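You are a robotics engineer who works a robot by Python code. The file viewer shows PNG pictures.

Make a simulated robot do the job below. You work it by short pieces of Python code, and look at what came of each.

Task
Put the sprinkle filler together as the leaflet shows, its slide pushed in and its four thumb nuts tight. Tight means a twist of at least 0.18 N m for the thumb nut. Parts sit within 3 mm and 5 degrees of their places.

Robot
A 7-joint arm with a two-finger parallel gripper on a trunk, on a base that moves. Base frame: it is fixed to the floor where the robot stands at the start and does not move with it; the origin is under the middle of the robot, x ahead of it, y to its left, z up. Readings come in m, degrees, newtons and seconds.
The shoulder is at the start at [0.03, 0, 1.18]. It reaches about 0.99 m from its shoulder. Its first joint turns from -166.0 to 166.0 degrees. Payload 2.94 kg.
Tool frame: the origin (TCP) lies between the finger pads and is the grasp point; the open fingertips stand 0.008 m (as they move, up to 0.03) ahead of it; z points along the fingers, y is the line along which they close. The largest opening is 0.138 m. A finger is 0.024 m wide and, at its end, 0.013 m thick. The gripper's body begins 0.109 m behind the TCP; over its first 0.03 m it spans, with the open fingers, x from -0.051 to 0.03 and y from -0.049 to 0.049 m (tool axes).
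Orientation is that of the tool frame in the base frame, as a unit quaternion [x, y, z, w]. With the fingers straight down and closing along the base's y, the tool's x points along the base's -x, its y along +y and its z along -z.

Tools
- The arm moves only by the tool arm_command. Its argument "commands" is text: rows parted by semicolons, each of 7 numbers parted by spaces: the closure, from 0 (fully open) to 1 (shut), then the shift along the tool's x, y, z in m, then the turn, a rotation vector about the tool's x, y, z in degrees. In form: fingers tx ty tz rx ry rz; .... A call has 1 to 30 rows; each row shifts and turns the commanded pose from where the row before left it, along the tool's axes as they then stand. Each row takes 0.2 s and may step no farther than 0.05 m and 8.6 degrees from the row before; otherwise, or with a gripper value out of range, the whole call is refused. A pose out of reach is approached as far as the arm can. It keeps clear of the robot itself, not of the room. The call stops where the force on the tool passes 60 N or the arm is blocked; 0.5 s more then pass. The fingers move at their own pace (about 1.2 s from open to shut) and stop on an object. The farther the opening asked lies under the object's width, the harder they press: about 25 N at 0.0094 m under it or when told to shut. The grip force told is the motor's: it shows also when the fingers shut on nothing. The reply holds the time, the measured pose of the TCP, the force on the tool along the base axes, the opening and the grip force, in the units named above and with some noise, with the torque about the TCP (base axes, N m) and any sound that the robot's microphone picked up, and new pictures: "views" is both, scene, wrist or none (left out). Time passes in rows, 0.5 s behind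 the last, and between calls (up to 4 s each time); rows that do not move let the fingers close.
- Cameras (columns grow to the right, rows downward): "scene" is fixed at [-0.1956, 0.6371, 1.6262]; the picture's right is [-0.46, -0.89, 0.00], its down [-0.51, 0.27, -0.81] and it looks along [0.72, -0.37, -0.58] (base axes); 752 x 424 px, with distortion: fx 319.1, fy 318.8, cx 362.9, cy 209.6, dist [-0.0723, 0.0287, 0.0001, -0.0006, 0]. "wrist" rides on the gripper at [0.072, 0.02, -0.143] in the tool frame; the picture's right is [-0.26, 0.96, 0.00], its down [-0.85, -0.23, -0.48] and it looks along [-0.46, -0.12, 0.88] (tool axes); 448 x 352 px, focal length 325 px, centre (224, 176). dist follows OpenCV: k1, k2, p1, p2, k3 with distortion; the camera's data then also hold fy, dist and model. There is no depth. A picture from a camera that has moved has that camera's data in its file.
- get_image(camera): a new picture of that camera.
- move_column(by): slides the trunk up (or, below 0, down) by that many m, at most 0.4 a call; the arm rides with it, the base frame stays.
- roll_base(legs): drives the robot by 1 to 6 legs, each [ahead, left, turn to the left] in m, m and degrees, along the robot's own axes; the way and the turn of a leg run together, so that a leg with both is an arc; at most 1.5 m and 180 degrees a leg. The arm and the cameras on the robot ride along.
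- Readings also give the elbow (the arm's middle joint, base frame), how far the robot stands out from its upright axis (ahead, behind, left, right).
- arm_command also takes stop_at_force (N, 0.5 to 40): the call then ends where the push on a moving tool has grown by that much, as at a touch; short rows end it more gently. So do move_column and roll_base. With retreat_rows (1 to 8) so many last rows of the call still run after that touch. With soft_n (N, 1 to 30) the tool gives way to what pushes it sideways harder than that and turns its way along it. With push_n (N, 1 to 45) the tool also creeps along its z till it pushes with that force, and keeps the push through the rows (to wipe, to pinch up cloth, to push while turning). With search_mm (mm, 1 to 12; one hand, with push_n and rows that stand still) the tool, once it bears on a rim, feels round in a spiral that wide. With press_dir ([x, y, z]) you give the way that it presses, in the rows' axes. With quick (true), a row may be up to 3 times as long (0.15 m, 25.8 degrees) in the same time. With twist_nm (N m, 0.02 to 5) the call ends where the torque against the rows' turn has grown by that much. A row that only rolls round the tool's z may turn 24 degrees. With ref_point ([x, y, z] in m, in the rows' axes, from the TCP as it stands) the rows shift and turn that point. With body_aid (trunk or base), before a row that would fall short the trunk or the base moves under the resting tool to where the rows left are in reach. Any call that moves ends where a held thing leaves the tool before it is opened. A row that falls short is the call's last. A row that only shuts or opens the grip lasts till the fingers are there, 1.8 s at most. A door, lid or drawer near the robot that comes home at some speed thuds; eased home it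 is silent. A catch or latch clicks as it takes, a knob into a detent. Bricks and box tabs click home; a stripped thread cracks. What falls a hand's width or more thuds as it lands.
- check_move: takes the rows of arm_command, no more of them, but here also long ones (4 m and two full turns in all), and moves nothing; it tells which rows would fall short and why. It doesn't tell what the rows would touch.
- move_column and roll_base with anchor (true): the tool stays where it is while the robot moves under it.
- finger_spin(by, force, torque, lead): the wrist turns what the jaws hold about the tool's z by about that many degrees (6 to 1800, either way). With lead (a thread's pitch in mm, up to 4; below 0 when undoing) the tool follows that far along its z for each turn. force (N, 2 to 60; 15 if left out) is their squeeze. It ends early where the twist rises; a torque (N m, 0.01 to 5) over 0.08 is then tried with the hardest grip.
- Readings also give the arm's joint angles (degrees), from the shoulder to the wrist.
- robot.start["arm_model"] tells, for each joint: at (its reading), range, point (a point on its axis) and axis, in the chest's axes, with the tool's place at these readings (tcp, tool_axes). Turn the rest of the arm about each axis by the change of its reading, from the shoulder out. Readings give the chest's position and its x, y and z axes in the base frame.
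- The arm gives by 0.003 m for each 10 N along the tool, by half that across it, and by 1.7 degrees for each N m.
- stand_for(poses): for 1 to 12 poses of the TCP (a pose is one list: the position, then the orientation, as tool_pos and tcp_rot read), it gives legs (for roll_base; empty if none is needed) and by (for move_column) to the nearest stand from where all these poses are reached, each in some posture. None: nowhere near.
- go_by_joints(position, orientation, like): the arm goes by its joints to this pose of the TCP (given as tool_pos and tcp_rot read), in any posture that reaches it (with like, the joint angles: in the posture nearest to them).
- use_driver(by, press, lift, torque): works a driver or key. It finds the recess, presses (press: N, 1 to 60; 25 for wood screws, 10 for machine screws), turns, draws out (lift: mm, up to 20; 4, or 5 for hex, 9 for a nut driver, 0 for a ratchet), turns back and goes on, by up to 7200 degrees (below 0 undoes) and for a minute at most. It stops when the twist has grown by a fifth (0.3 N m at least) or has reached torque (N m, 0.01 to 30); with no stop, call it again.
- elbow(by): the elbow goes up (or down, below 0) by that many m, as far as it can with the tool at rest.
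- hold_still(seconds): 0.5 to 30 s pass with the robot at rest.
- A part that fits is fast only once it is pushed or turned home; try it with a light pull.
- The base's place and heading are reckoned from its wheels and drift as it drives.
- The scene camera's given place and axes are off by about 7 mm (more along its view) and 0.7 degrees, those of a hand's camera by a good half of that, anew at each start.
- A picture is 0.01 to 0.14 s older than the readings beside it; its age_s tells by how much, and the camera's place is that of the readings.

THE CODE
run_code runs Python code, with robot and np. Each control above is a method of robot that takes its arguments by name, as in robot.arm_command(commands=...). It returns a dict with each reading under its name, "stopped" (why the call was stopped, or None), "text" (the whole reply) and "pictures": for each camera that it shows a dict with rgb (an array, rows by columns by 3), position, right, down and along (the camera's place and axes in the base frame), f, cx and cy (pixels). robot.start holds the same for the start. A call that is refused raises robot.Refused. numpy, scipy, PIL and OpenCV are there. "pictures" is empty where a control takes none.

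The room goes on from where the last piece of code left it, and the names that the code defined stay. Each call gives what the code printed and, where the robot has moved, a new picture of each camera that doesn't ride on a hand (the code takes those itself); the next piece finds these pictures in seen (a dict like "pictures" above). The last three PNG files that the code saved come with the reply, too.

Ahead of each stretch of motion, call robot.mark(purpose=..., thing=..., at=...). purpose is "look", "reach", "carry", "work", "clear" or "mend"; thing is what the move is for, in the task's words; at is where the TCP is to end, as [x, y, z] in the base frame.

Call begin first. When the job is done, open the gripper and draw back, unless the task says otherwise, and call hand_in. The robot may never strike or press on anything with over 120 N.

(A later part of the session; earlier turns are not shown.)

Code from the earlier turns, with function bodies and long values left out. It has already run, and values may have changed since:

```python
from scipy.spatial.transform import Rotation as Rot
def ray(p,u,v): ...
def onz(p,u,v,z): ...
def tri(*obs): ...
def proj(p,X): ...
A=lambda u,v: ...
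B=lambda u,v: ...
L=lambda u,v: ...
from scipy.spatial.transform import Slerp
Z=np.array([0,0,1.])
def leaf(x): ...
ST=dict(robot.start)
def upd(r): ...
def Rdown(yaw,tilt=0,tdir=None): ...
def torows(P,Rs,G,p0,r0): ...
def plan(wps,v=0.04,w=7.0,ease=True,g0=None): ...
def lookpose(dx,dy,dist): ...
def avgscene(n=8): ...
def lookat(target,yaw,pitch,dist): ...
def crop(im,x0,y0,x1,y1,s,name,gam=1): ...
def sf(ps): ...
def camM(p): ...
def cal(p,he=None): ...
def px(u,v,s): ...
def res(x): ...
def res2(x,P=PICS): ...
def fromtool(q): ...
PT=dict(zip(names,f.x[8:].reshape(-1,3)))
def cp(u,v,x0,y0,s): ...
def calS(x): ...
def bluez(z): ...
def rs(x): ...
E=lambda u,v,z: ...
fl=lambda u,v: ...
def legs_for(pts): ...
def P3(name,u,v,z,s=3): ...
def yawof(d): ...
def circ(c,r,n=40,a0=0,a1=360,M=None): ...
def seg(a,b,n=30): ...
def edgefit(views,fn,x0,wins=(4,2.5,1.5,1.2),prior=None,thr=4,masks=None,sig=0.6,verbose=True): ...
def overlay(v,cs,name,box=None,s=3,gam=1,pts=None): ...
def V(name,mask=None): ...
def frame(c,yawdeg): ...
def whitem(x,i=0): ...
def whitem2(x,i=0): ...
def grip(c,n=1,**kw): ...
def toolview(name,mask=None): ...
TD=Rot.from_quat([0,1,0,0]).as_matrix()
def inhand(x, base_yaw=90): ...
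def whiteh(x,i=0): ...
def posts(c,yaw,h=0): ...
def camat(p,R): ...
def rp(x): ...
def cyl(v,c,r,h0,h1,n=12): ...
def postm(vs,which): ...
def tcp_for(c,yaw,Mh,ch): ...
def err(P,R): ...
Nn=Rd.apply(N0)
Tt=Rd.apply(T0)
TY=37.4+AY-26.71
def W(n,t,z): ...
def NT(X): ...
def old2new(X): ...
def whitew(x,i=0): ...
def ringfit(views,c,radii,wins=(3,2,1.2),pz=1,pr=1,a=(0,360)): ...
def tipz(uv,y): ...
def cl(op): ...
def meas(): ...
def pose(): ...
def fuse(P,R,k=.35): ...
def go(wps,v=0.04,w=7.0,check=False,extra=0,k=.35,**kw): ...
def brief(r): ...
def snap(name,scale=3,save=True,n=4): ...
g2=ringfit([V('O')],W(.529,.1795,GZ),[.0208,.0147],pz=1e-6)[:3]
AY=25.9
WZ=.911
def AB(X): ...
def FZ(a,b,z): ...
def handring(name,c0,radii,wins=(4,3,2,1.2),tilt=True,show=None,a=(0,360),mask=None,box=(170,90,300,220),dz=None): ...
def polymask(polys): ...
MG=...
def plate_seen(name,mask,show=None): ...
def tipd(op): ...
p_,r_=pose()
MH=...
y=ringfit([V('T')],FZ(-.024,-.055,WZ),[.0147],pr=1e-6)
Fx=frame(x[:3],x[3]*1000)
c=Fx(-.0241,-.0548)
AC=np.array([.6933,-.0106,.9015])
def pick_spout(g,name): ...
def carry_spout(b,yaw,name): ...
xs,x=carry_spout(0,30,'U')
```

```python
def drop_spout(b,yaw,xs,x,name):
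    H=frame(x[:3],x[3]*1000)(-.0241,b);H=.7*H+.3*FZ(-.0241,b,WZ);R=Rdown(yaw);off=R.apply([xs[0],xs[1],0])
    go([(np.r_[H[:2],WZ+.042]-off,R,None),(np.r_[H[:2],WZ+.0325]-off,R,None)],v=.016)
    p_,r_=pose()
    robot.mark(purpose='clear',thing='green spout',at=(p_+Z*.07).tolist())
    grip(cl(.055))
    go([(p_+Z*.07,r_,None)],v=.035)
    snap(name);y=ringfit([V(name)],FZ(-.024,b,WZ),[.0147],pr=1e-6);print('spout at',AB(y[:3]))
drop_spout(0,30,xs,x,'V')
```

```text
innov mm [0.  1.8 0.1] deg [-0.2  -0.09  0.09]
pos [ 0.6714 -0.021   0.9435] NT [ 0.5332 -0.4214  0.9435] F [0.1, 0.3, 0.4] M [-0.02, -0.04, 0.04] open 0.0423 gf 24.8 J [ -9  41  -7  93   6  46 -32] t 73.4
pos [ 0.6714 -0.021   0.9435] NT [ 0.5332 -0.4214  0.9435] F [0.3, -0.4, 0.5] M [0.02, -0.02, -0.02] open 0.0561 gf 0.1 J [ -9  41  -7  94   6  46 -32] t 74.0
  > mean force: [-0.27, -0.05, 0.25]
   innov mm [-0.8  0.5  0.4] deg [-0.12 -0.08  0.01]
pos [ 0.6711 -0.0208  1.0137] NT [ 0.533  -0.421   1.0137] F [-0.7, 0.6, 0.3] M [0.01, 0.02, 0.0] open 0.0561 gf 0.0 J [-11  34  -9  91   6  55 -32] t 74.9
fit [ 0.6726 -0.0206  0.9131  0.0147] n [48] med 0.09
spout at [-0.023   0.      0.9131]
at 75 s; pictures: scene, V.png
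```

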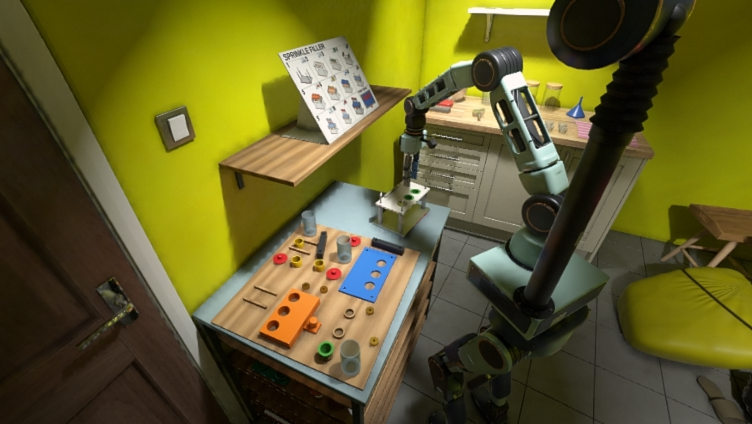

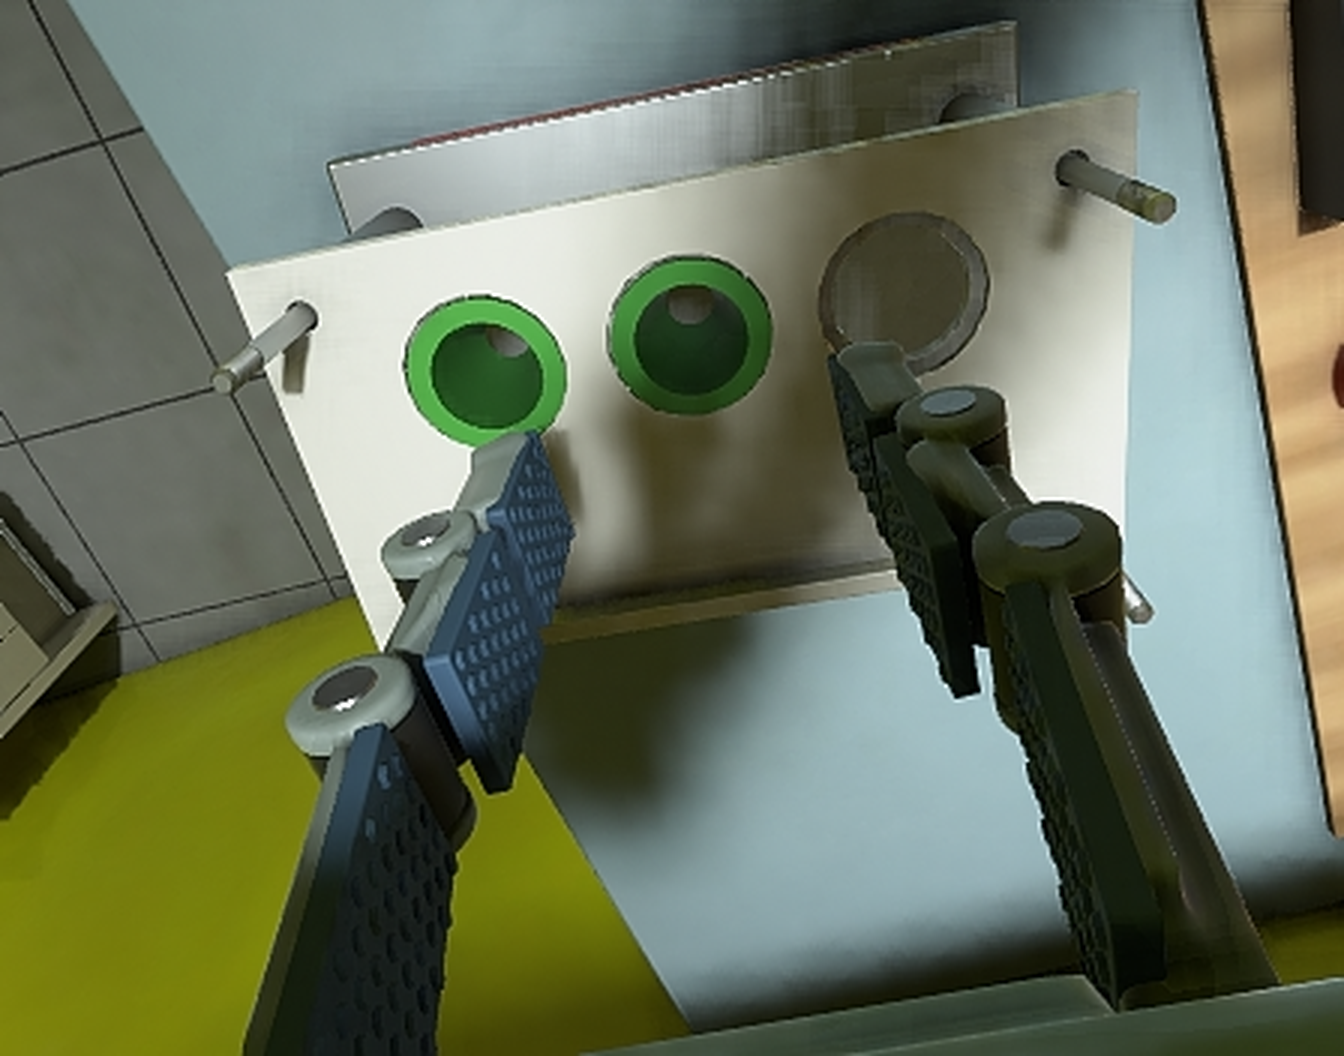

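```python
y=ringfit([V('V')],FZ(-.024,0,WZ),[.0147],pr=1e-6);assert abs(y[2]-WZ)<.003
g3=ringfit([V('Ua',MH)],W(.5275,.25,.846),[.0208,.0147],pr=1e-6,pz=.001)[:3];print(NT(g3));g3[2]=.846
pick_spout(g3,'X');xs,x=carry_spout(.0548,10,'X')
```

```text
fit [ 0.6726 -0.0206  0.9131  0.0147] n [48] med 0.09
fit [0.2665 0.5156 0.8456 0.0208 0.0147] n [66] med 0.16
[0.5276 0.2508 0.8456]
   innov mm [ 0.  -0.4  2.3] deg [ 0.28  0.31 -0.2 ]
pos [0.2665 0.5154 0.8696] NT [0.5276 0.2507 0.8696] F [0.6, -0.9, -0.1] M [0.0, 0.0, -0.03] open 0.0561 gf 0.0 J [-77  53   2  83  -2  44  40] t 79.4
fit [0.2649 0.5172 0.8439 0.0208 0.0147] n [78] med 0.11
off [-1.6071  1.6315 -2.1296]
pos [0.2665 0.5154 0.8696] NT [0.5276 0.2507 0.8696] F [-0.2, -0.9, 0.3] M [-0.05, 0.01, 0.01] open 0.0421 gf 25.4 J [-77  53   2  83  -2  44  40] t 80.1
  > mean force: [0.09, 0.11, 0.21]
   innov mm [0.6 0.9 0.5] deg [-0.09 -0.19  0.02]
pos [0.648  0.0285 0.9902] NT [ 0.5439 -0.3676  0.9902] F [0.5, -0.5, 0.5] M [0.02, -0.02, 0.02] open 0.0421 gf 24.9 J [-20  34 -13  97  10  50  -9] t 84.6
in hand mm [ 0.3905 -0.1687 25.2958] tilt [-3.2879 -0.9501]
plate seen: AB [0.     0.0001 0.9102] yaw 25.827086252723674
at 85 s; pictures: scene, X.png
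```

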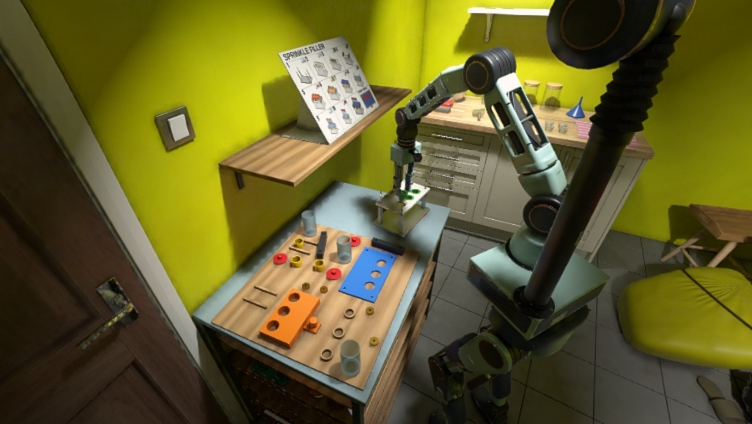

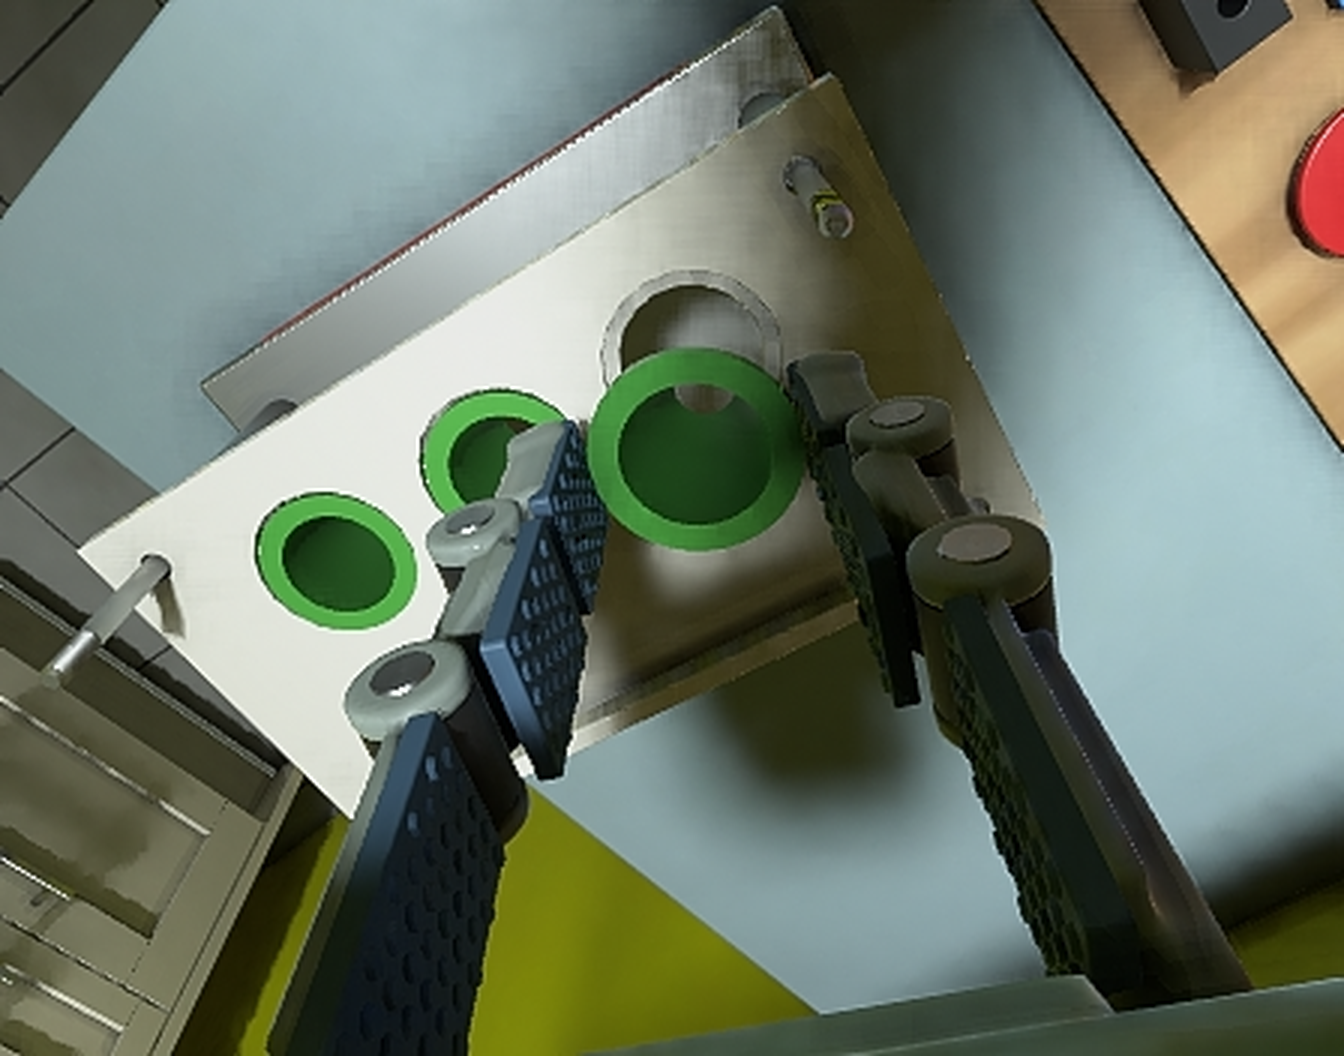

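```python
drop_spout(.0548,10,xs,x,'Y')
rc=old2new((PT['r1']+PT['r2'])/2);ry=yawof(old2new(PT['r2'])-old2new(PT['r1']));print(NT(rc),ry)
robot.mark(purpose='reach',thing='black rail',at=(rc+Z*.015).tolist())
go([(np.r_[(rc-Tt*.04)[:2],1.0],Rdown(28),None),(np.r_[rc[:2],.91],Rdown(ry),cl(.05))],v=.035)
snap('Z');
```

```text
innov mm [ 1.1 -0.5  0.6] deg [-0.19 -0.16  0.06]
pos [0.6484 0.0283 0.9437] NT [ 0.5441 -0.3681  0.9437] F [-0.3, -0.2, 0.3] M [0.02, 0.0, 0.0] open 0.0421 gf 25.4 J [-19  38 -12  98  11  45 -10] t 85.8
pos [0.6484 0.0283 0.9437] NT [ 0.5441 -0.3681  0.9437] F [0.0, -0.4, 0.0] M [0.05, -0.01, 0.05] open 0.0551 gf 0.1 J [-18  39 -12  97  11  45 -10] t 86.3
  > mean force: [-0.06, 0.19, -0.08]
   innov mm [ 0.  -0.1  1.3] deg [ 0.2   0.35 -0.03]
pos [0.6485 0.0283 1.0142] NT [ 0.5441 -0.3681  1.0142] F [-0.8, 0.2, 0.3] M [-0.03, -0.01, -0.04] open 0.0551 gf 0.0 J [-19  32 -13  95   9  54  -8] t 87.2
fit [0.6481 0.0283 0.9118 0.0147] n [48] med 0.09
spout at [-0.0237  0.0547  0.9118]
[ 0.5353 -0.2066  0.834 ] 35.13715595702773
   innov mm [-0.8 -0.5  0.3] deg [ 0.17  0.01 -0.14]
pos [0.5449 0.1526 0.9101] NT [ 0.5349 -0.2066  0.9101] F [-0.8, 0.5, 0.2] M [-0.01, 0.0, 0.03] open 0.0512 gf 0.1 J [-31  35  -5 112   5  33 -14] t 89.2
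at 89 s; pictures: scene, Y.png, Z.png
```

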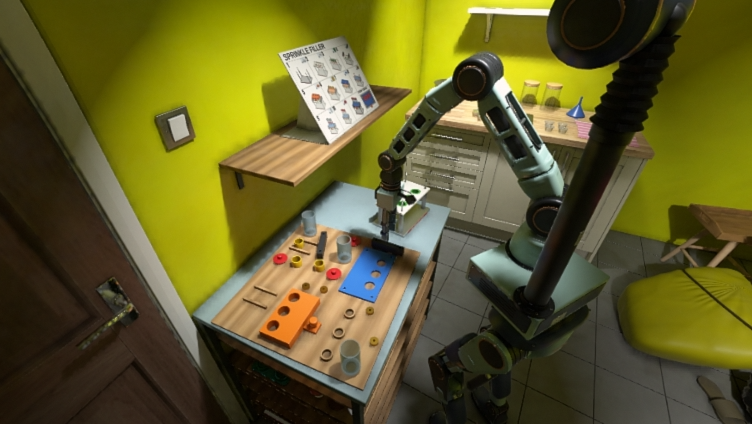

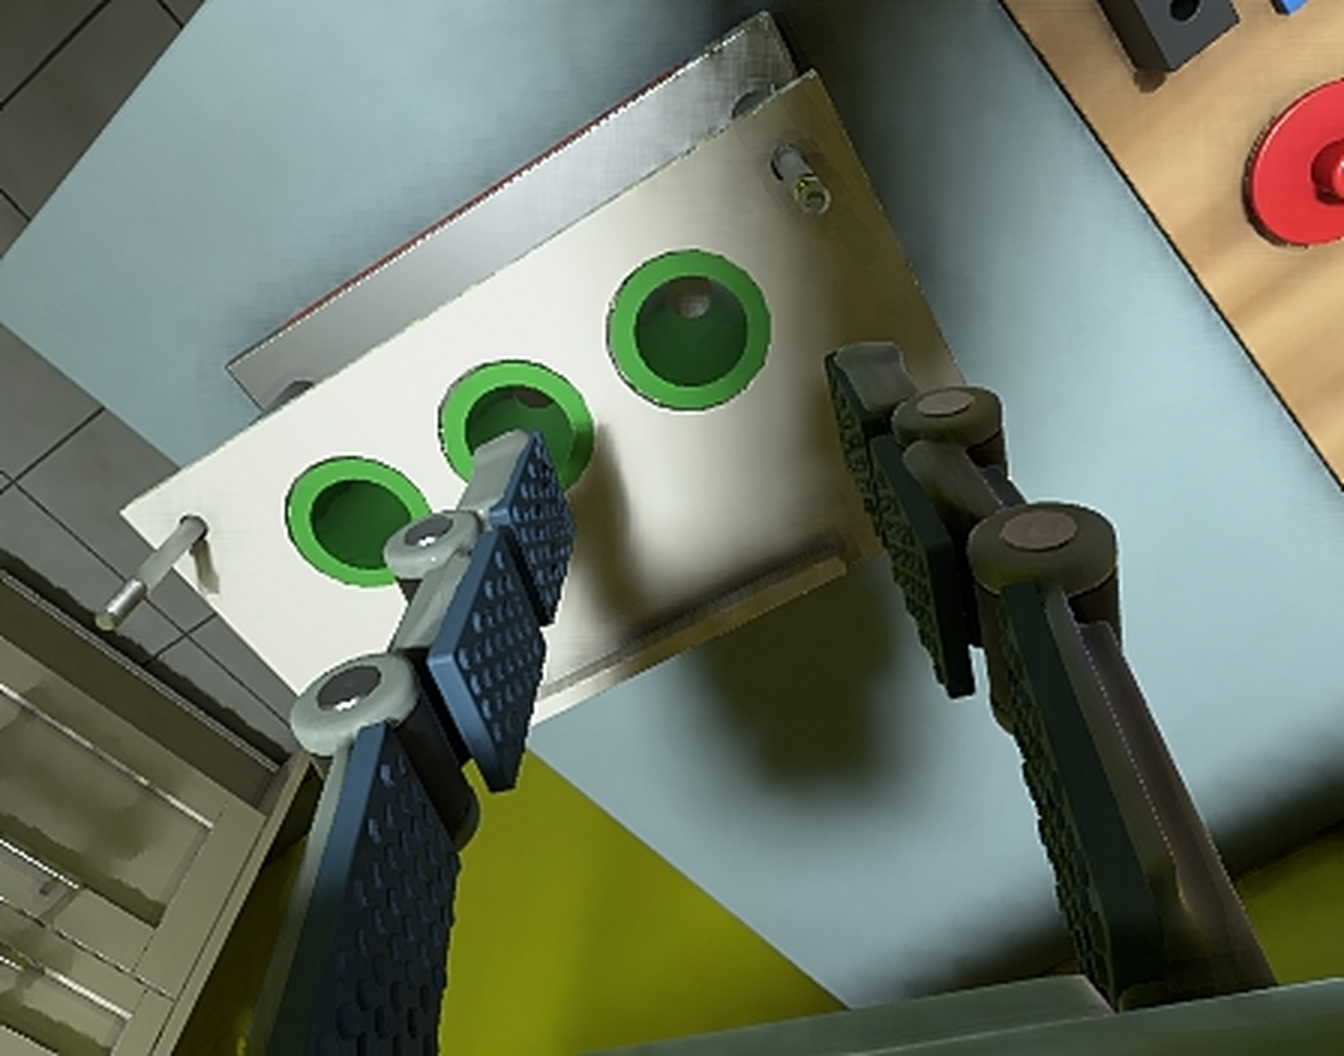

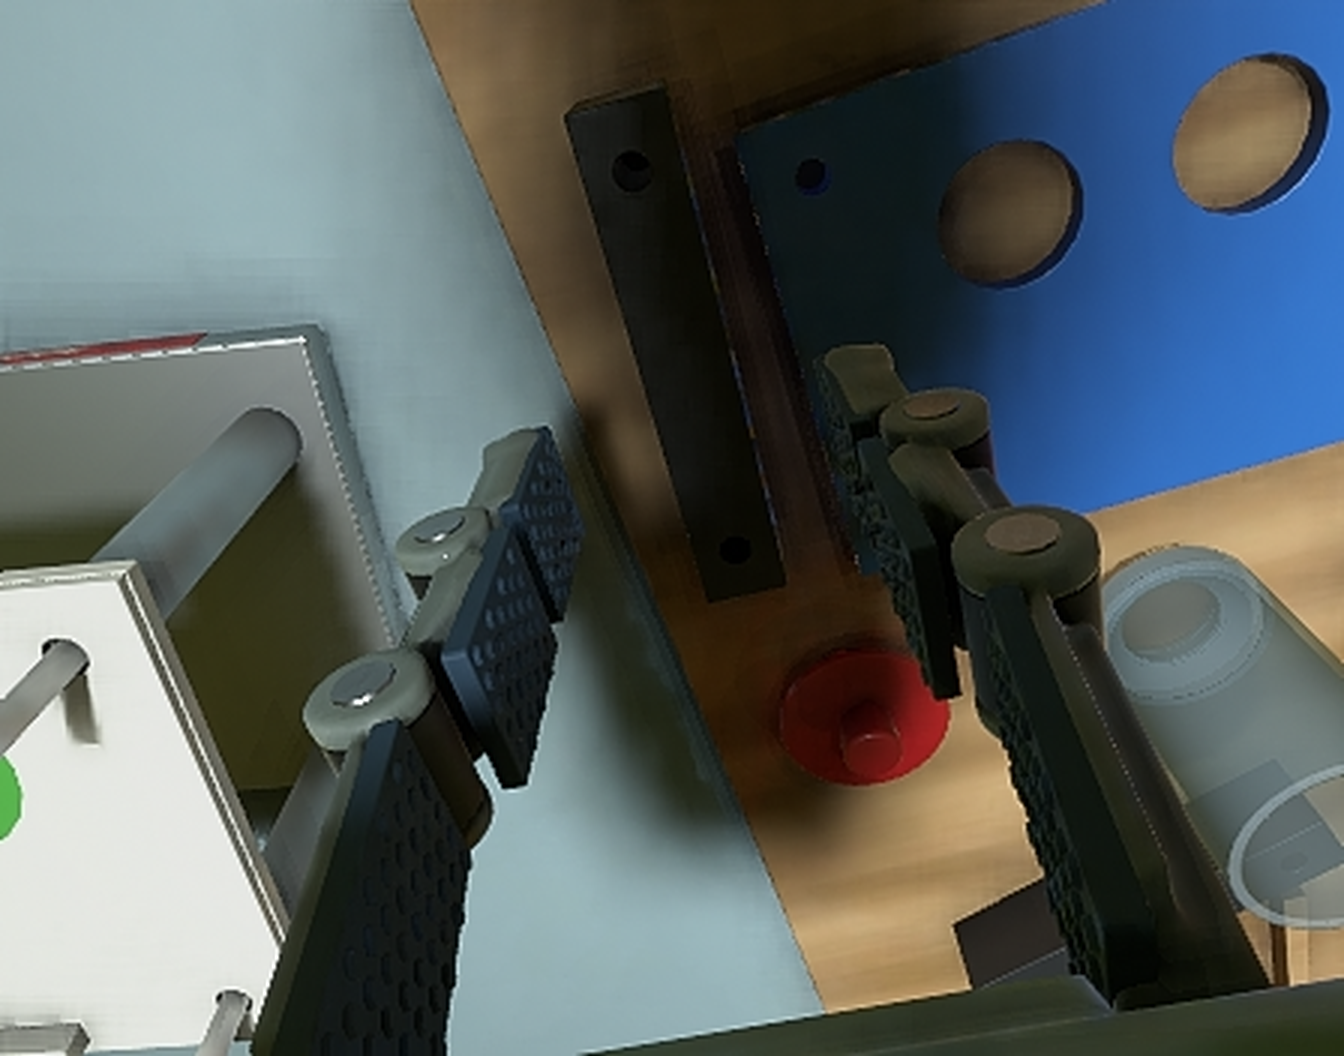

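```python
snap('Z',save=False,n=16)
def brighten(v,g=.5): return dict(v,rgb=(255*(v['rgb']/255.)**g).astype(np.uint8))
def raill(hl,hw,ho,hr,hb=0):
    P=lambda a,b:np.array([a,b,0.])
    return [seg(P(-hl+.003,s*hw),P(hl-.003,s*hw),40) for s in(-1,1)]+[seg(P(s*hl,-hw+.002),P(s*hl,hw-.002),14) for s in(-1,1)]+[circ(P(s*ho,hb),hr,24) for s in(-1,1)]
def railw(x,i=0):
    M=Rot.from_euler('z',x[3]*1000,degrees=True).as_matrix();return [x[:3]+c@M.T for c in raill(x[4],x[5],.0481,x[6],x[7])]
v=brighten(V('Z',MH))
h=[P3('Z',*c,.834) for c in[(631,171),(735,549)]];print(np.linalg.norm(h[1]-h[0]))
xr=edgefit([v],railw,[*(h[0]+h[1])/2,yawof(h[1]-h[0])/1000,.062,.011,.0039,0],wins=(3,2,1.2),thr=3);print(xr[3]*1000,NT(xr[:3]))
overlay(v,railw(xr),'a.png',box=(170,15,290,215),s=6)
```

```text
0.09635651252551862
fit [ 0.5477  0.1527  0.8344  0.0351  0.0624  0.0109  0.0041 -0.0001] n [153] med 0.14
35.08531062740168 [ 0.5373 -0.2081  0.8344]
at 89 s; pictures: a.png
```

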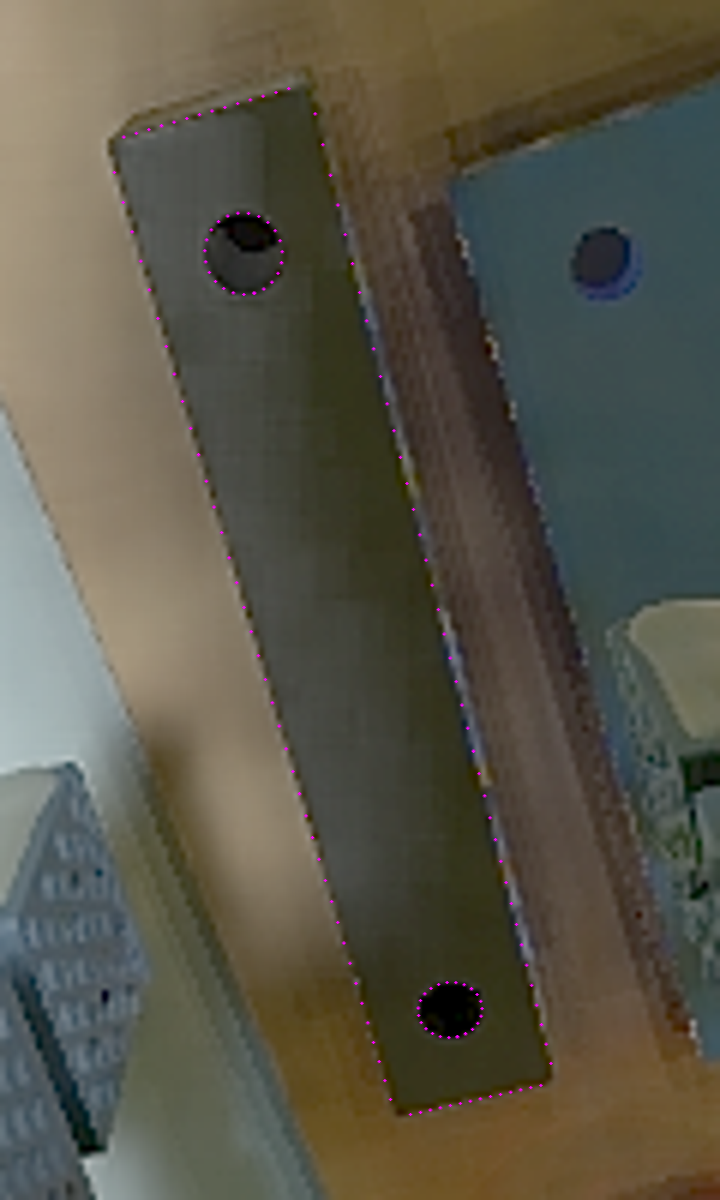

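```python
Pg=xr[:3]+Z*(.0305-.016);Rg=Rdown(xr[3]*1000)
go([(Pg,Rg,cl(.040))],v=.025)
grip(cl(.008))
robot.mark(purpose='carry',thing='black rail',at=FZ(0,-.097,WZ+.0445).tolist())
go([(Pg+Z*.10,Rg,None),(Pg+Z*.175-Tt*.06,Rg,None),(FZ(0,-.072,1.025),Rdown(AY),None)])
snap('a1',n=8);
```

```text
innov mm [ 0.1  0.1 -0.4] deg [ 0.1   0.07 -0.16]
pos [0.5477 0.1527 0.8488] NT [ 0.5373 -0.2082  0.8488] F [0.6, 0.5, -0.5] M [0.0, -0.05, 0.0] open 0.0408 gf 0.1 J [-30  43  -4 111   6  26 -14] t 90.3
pos [0.5477 0.1527 0.8488] NT [ 0.5373 -0.2082  0.8488] F [0.2, 0.0, 0.3] M [0.02, 0.01, -0.03] open 0.022 gf 24.7 J [-30  43  -4 111   6  26 -14] t 91.0
  > mean force: [-0.02, -0.09, 0.26]
   innov mm [ 0.4  2.  -0.2] deg [-0.07 -0.13  0.12]
pos [ 0.7249 -0.0747  1.0249] NT [ 0.5441 -0.4963  1.0249] F [-0.8, 1.0, -0.5] M [-0.02, -0.01, 0.03] open 0.022 gf 25.5 J [ -6  42 -11  76   8  63 -34] t 93.9
at 94 s; pictures: scene, a1.png
```

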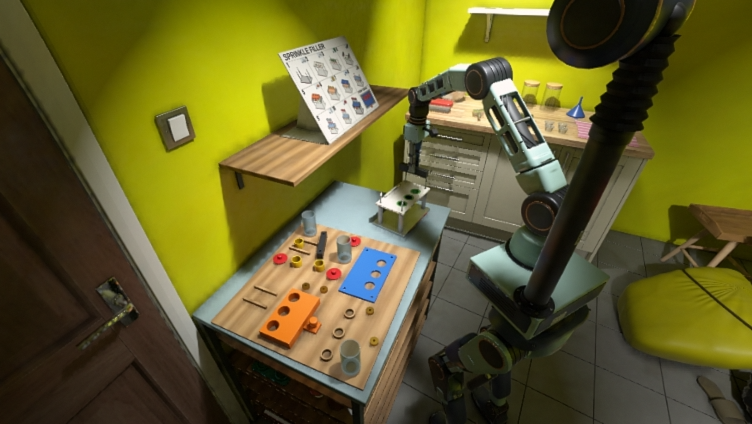

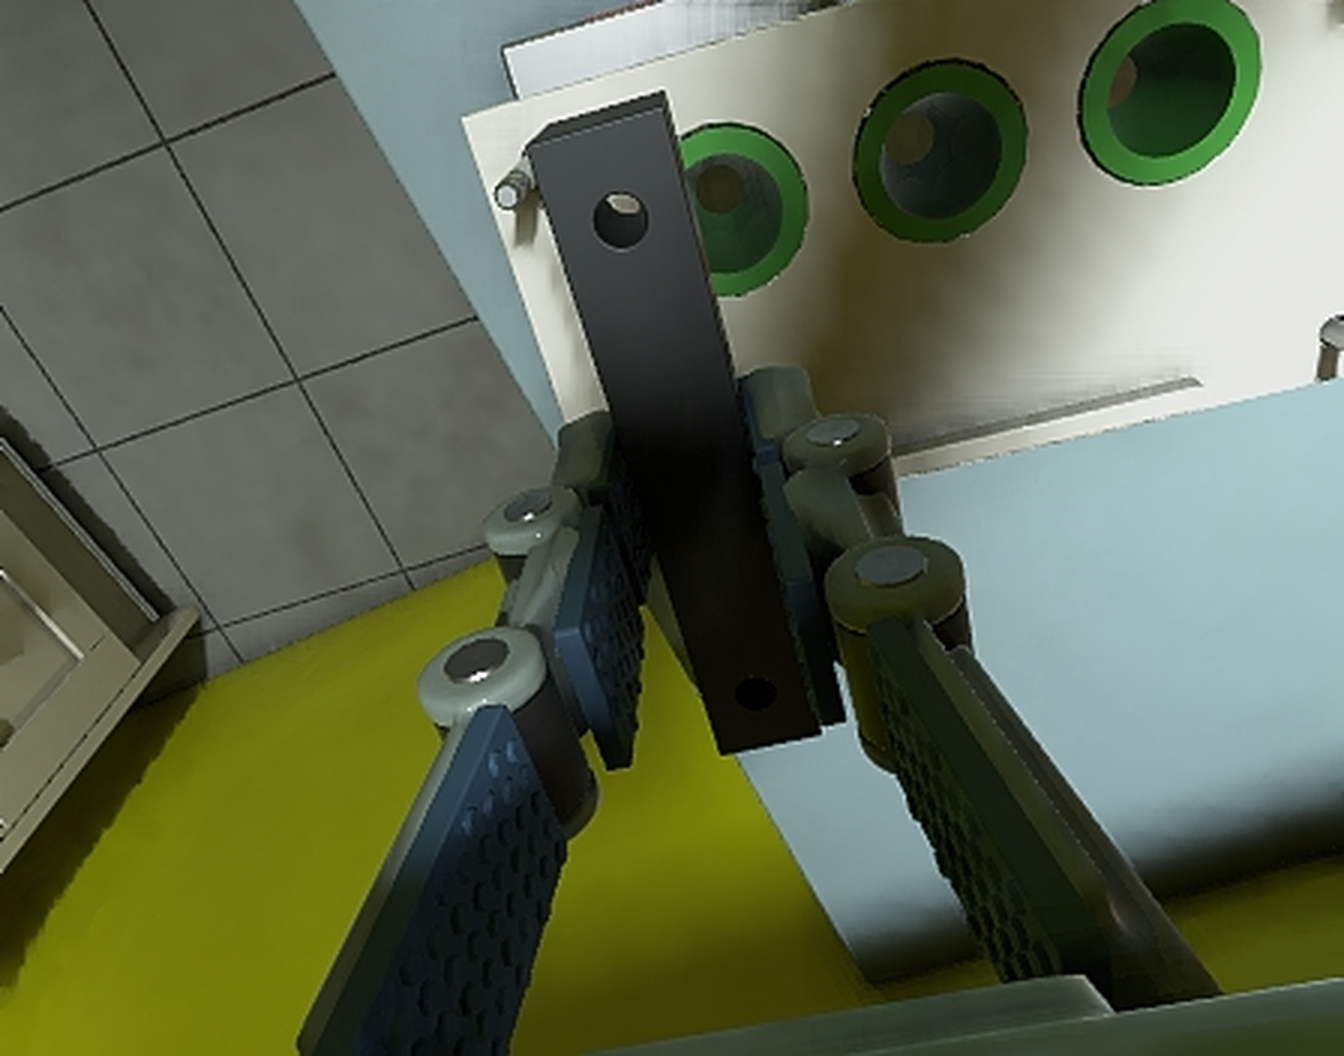

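```python
RL=raill(.0624,.0109,.0481,.0041)
def fitrail(name,x0,base_yaw,mask,show=None,R0=None):
    v=brighten(toolview(name,mask))
    def ih(x):
        M,c=inhand(x,base_yaw)
        if R0 is not None:M=Rot.from_rotvec(x[3:6]).as_matrix()@R0
        return M,c
    def fn(x,i=0):
        M,c=ih(x);return [c+q@M.T for q in RL]
    x=edgefit([v],fn,x0,wins=(4,2,1.2),thr=3,prior=[1,1,1,.005,.03,.03]);print(x[:3]*1000,np.degrees(x[3:]))
    if show:overlay(v,fn(x),show,box=(140,10,320,280),s=5)
    return ih(x)
mk=polymask([[(540,410),(625,410),(680,600),(715,700),(540,800)],[(730,370),(900,370),(900,740),(815,735)]])
Mh,ch=fitrail('a1',[0,0,.0145,0,0,0],0,mk,'a.png')
MR=polymask([[(290,1056),(410,660),(480,500),(555,425),(600,405),(520,150),(545,115),(672,82),(745,360),(815,360),(905,450),(975,560),(1230,1000),(1344,980),(1344,1056)]])
x=plate_seen('a1',MR)
print('FR tip',AB(P3('a1',507,196,.9605)))
```

```text
fit [0.0006 0.0001 0.0102 0.0001 0.0411 0.0051] n [96] med 0.18
[ 0.6367  0.1381 10.2314] [0.0077 2.3522 0.2946]
plate seen: AB [-0.0003 -0.0013  0.9111] yaw 25.89341389762552
FR tip [-0.0488 -0.0982  0.9605]
at 94 s; pictures: a.png
```

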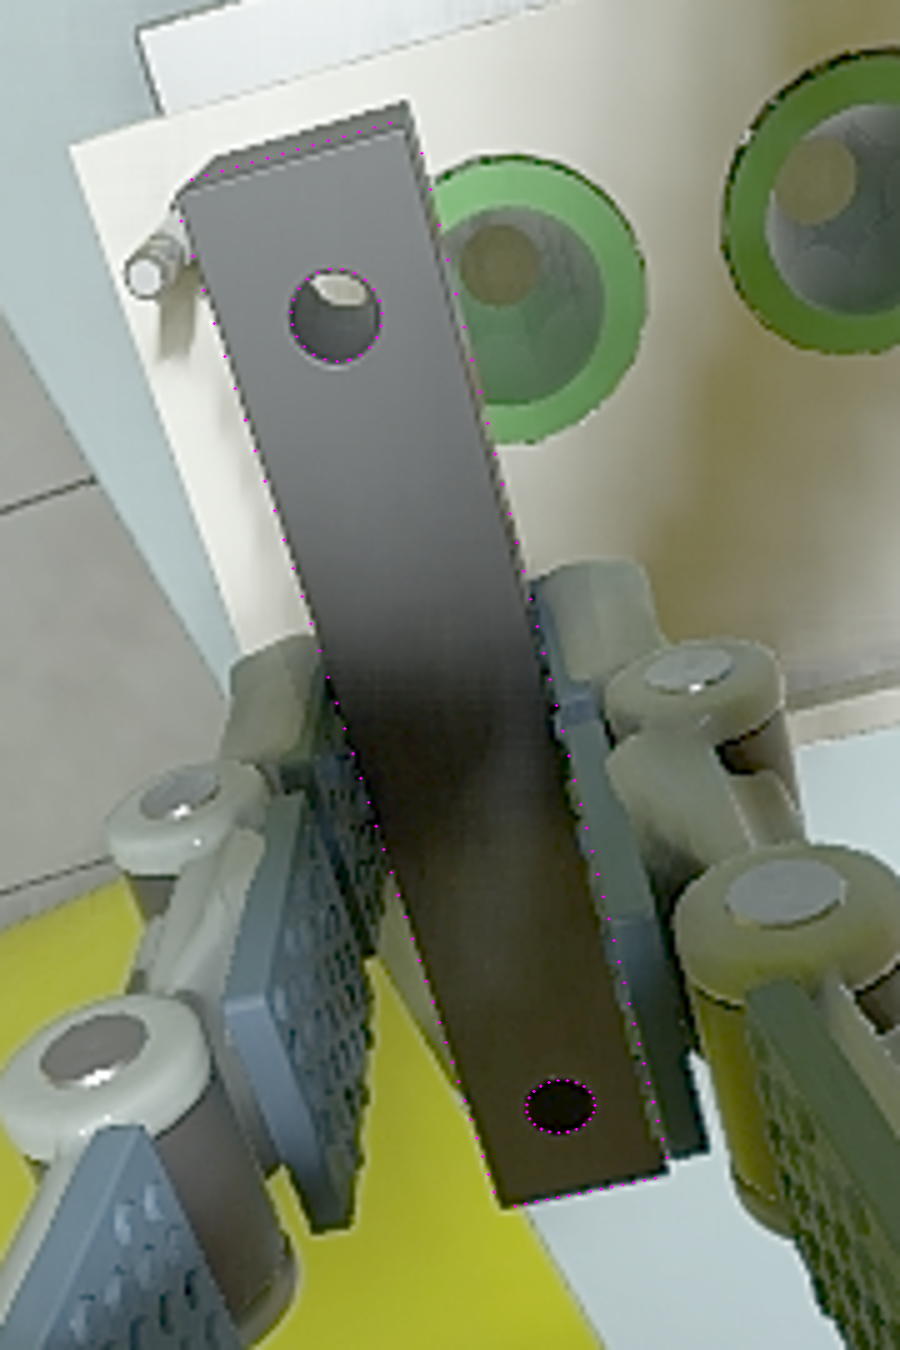

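```python
def boxsil(hl,hw,h,camloc,m=.002):
    """silhouette edges of a box (top at 0) seen from camloc, in part frame"""
    o=[]
    for s in(-1,1):
        z=-h if camloc[1]*s>hw else 0;o.append(seg([-hl+m,s*hw,z],[hl-m,s*hw,z],40))
        z=-h if camloc[0]*s>hl else 0;o.append(seg([s*hl,-hw+m,z],[s*hl,hw-m,z],max(14,int(hw*600))))
    return o
def fitrail(name,x0,Mn,mask,show=None,h=.030,box=(140,10,320,280),pr=(.003,.01,.02)):
    v=brighten(toolview(name,mask));loc=Mn.T@(v['position']-np.array(x0[:3]))
    cs=boxsil(.0624,.0109,h,loc)+RL[-2:]
    def fn(x,i=0):
        M=Rot.from_rotvec(x[3:6]).as_matrix()@Mn;return [x[:3]+q@M.T for q in cs]
    x=edgefit([v],fn,x0,wins=(3,1.5,1.2),thr=3,prior=[1,1,1,*pr]);print(x[:3]*1000,np.degrees(x[3:]))
    if show:overlay(v,fn(x),show,box=box,s=5)
    return Rot.from_rotvec(x[3:6]).as_matrix()@Mn,x[:3]
for h_ in(.028,.030,.032):Mh,ch=fitrail('a1',[0,0,.0145,0,0,0],TD.T,mk,'a.png',h=h_)
Mh,ch=fitrail('a1',[0,0,.0145,0,0,0],TD.T,mk,'a.png')
```

```text
fit [-0.0007 -0.0004  0.014   0.0016  0.0026 -0.001 ] n [105] med 0.15
[-0.6718 -0.444  14.0165] [ 0.092   0.1471 -0.0567]
fit [-0.0008 -0.0005  0.0143  0.0005 -0.0003 -0.0017] n [106] med 0.15
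[-0.7556 -0.4915 14.2777] [ 0.031  -0.0185 -0.0952]
fit [-0.0008 -0.0005  0.0145  0.0001 -0.0033 -0.0021] n [108] med 0.15
[-0.8359 -0.528  14.5342] [ 0.0067 -0.187  -0.1193]
fit [-0.0008 -0.0005  0.0143  0.0005 -0.0003 -0.0017] n [106] med 0.15
[-0.7556 -0.4915 14.2777] [ 0.031  -0.0185 -0.0952]
at 94 s; pictures: a.png
```

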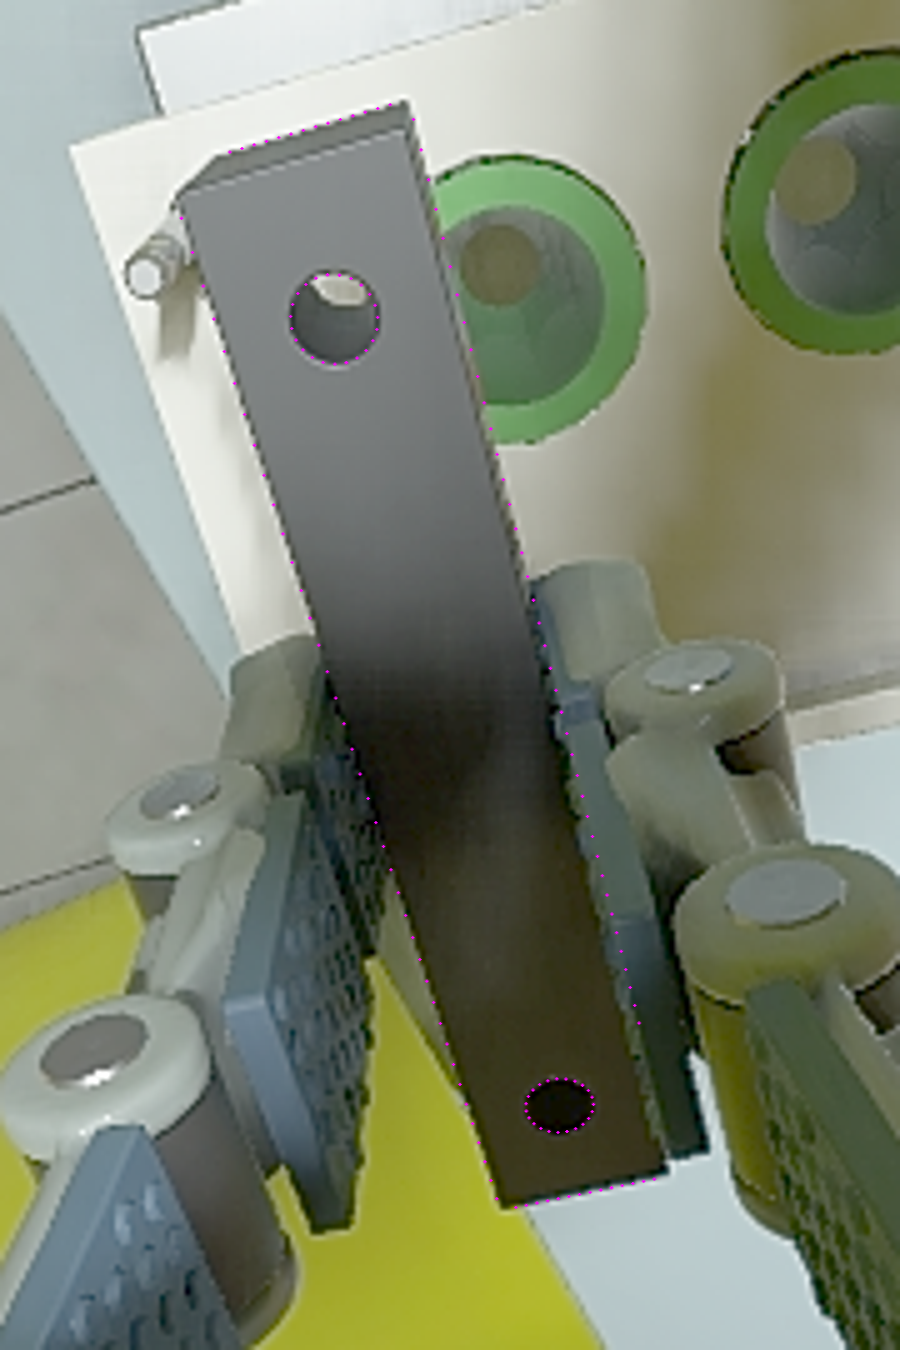

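```python
def seat(c,yaw,Mh,ch,z_hover,z_end,f=4,v=.005):
    P,R=tcp_for(np.r_[c[:2],z_hover],yaw,Mh,ch);p_,r_=pose()
    go([(np.r_[P[:2]*.85+p_[:2]*.15,P[2]*.4+p_[2]*.6],R,None),(P,R,None)],v=.018,k=0)
    P,R=tcp_for(np.r_[c[:2],z_end],yaw,Mh,ch)
    r=go([(P,R,None)],v=v,stop_at_force=f,k=0.2);p_,r_=pose();print('part ref at',AB(p_+r_.apply(ch)));return r
r=seat(FZ(-.0004,-.0982,0),AY,Mh,ch,.9605+.030+.005,WZ+.030-.003)
snap('a2');
```

```text
innov mm [0.6 0.4 0.9] deg [-0.07 -0.18  0.24]
pos [ 0.7349 -0.099   1.0098] NT [ 0.5377 -0.5219  1.0098] F [-0.2, 0.2, -0.9] M [-0.05, 0.0, 0.0] open 0.022 gf 24.8 J [ -3  44 -11  74   9  62 -36] t 94.7
   innov mm [0.3 0.5 1. ] deg [-0.11 -0.09  0.22]
pos [ 0.735  -0.0989  0.9525] NT [ 0.5378 -0.5218  0.9525] F [0.5, 0.1, 1.2] M [-0.03, 0.14, 0.0] open 0.022 gf 25.1 J [ -3  49 -10  76   9  56 -37] t 97.5
part ref at [-0.0003 -0.0981  0.9382]
at 98 s; pictures: scene, a2.png
```

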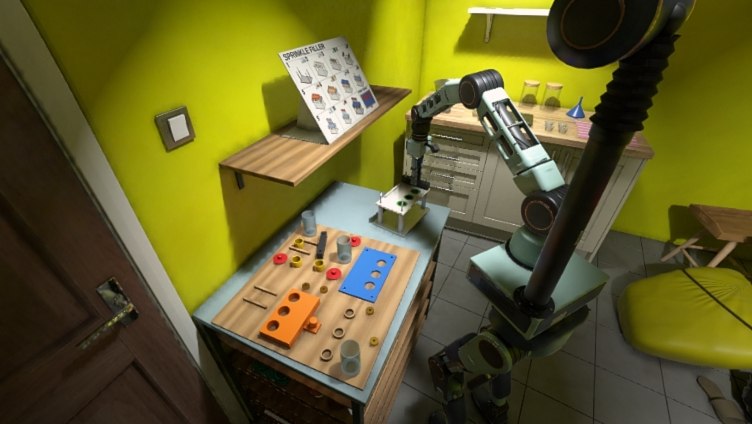

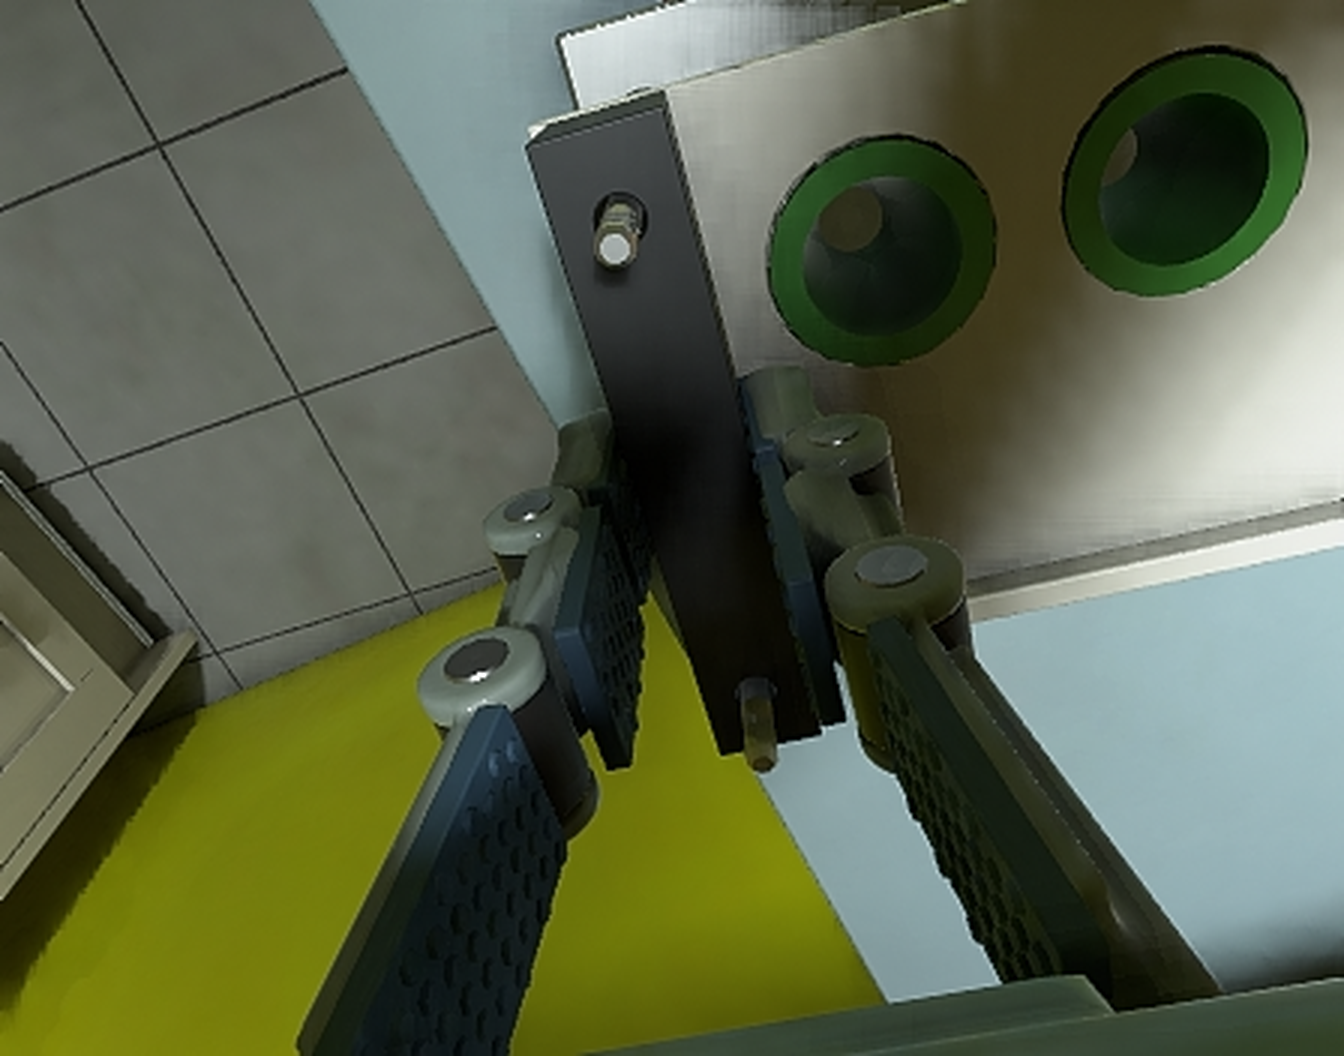

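```python
SH=np.array(ST['chest position'])+Rot.from_euler('z',ST['robot x, y, heading'][2],degrees=True).apply([.03,0,0]);print(NT(SH))
def dshelf(X):
    n,t,z=NT(X);return np.linalg.norm([max(.698-n,0),max(t-.064,0),max(1.181-z,z-1.2,0)])
def armclear(P,R):
    wr=P-R.apply([0,0,.272]);d=wr-SH;D=np.linalg.norm(d);u=d/D
    if D>.712:return -1,-1,-1,D
    al=(D*D+.3617**2-.3517**2)/(2*D);up=Z-u*u[2];up/=np.linalg.norm(up);el=SH+u*al+up*np.sqrt(.3617**2-al*al)
    return min(dshelf(x) for x in seg(wr,el,40)),min(dshelf(x) for x in seg(wr,P,30)),dshelf(P+R.apply([.085,.02,-.16])),D
def pathclear(wps,start=None):
    pts=[start or pose()]+[(np.array(q[0]),q[1]) for q in wps];out=[]
    for (a,ra),(b,rb) in zip(pts[:-1],pts[1:]):
        sl=Slerp([0,1],Rot.concatenate([ra,rb]));c=np.array([armclear(a+(b-a)*s,sl(s)) for s in np.linspace(0,1,12)]);out.append(np.r_[c[:,:3].min(0),c[:,3].max()])
    print('forearm, hand axis, camera, reach\n',np.array(out))
def Rt(yaw,tilt): return Rdown(yaw,tilt,yaw)
def hv(yaw): return np.array([np.cos(np.radians(yaw)),np.sin(np.radians(yaw)),0])
rc=W(.765,-.117,.833);ry=TY-66.4
for tl in(35,40):
    R=Rt(ry,tl);Pg=rc+hv(ry)*.005-Z*.014-R.apply([0,0,.0305]);print(NT(Pg))
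    pathclear([(Pg+Z*.04,R),(Pg+Z*.055-hv(ry)*.07-Nn*.01,R),(Pg+Z*.11-hv(ry)*.11-Nn*.05,R),(W(.55,-.1,1.02),Rt(0,tl))],(Pg,R))
p_,r_=pose()
robot.mark(purpose='clear',thing='black rail',at=(p_+Z*.06).tolist())
grip(cl(.040))
go([(p_+Z*.06,r_,None)],v=.035)
snap('a3',save=False)
robot.mark(purpose='reach',thing='black rail',at=Pg.tolist())
go([(W(.56,-.3,1.02),Rdown(22),None),(W(.615,-.09,1.0),Rt(10,5),cl(.07))])
snap('a4',n=8);
```

```text
[ 0.0894 -0.1213  1.1819]
[ 0.76   -0.1056  0.844 ]
forearm, hand axis, camera, reach
 [[0.0606 0.0742 0.2147 0.639 ]
 [0.0606 0.0697 0.2067 0.633 ]
 [0.0781 0.08   0.1862 0.6151]
 [0.1202 0.1057 0.1852 0.5759]]
[ 0.7592 -0.1036  0.8424]
forearm, hand axis, camera, reach
 [[0.0771 0.0907 0.2307 0.6392]
 [0.0771 0.0889 0.2241 0.6322]
 [0.101  0.1053 0.2039 0.6164]
 [0.1404 0.124  0.2022 0.5778]]
pos [ 0.735  -0.0989  0.9525] NT [ 0.5378 -0.5218  0.9525] F [0.0, -0.6, 0.6] M [0.0, -0.01, 0.01] open 0.0403 gf 0.0 J [ -3  49 -10  76   9  56 -37] t 98.3
  > mean force: [0.32, -0.03, 0.53]
   innov mm [0.1 0.4 1. ] deg [-0.16 -0.13  0.11]
pos [ 0.7351 -0.0988  1.0128] NT [ 0.5379 -0.5217  1.0128] F [-0.3, 0.2, -0.3] M [0.02, -0.01, 0.03] open 0.0403 gf 0.0 J [ -3  44 -10  74   8  63 -36] t 99.2
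   innov mm [ 0.3  1.5 -0.1] deg [ 0.03 -0.05  0.11]
pos [0.5398 0.2944 1.    ] NT [ 0.6154 -0.0896  1.    ] F [0.6, 0.2, 0.4] M [-0.03, -0.02, 0.01] open 0.0698 gf 0.1 J [-51  32 -11  99   4  46  28] t 102.5
at 103 s; pictures: scene, a4.png
```

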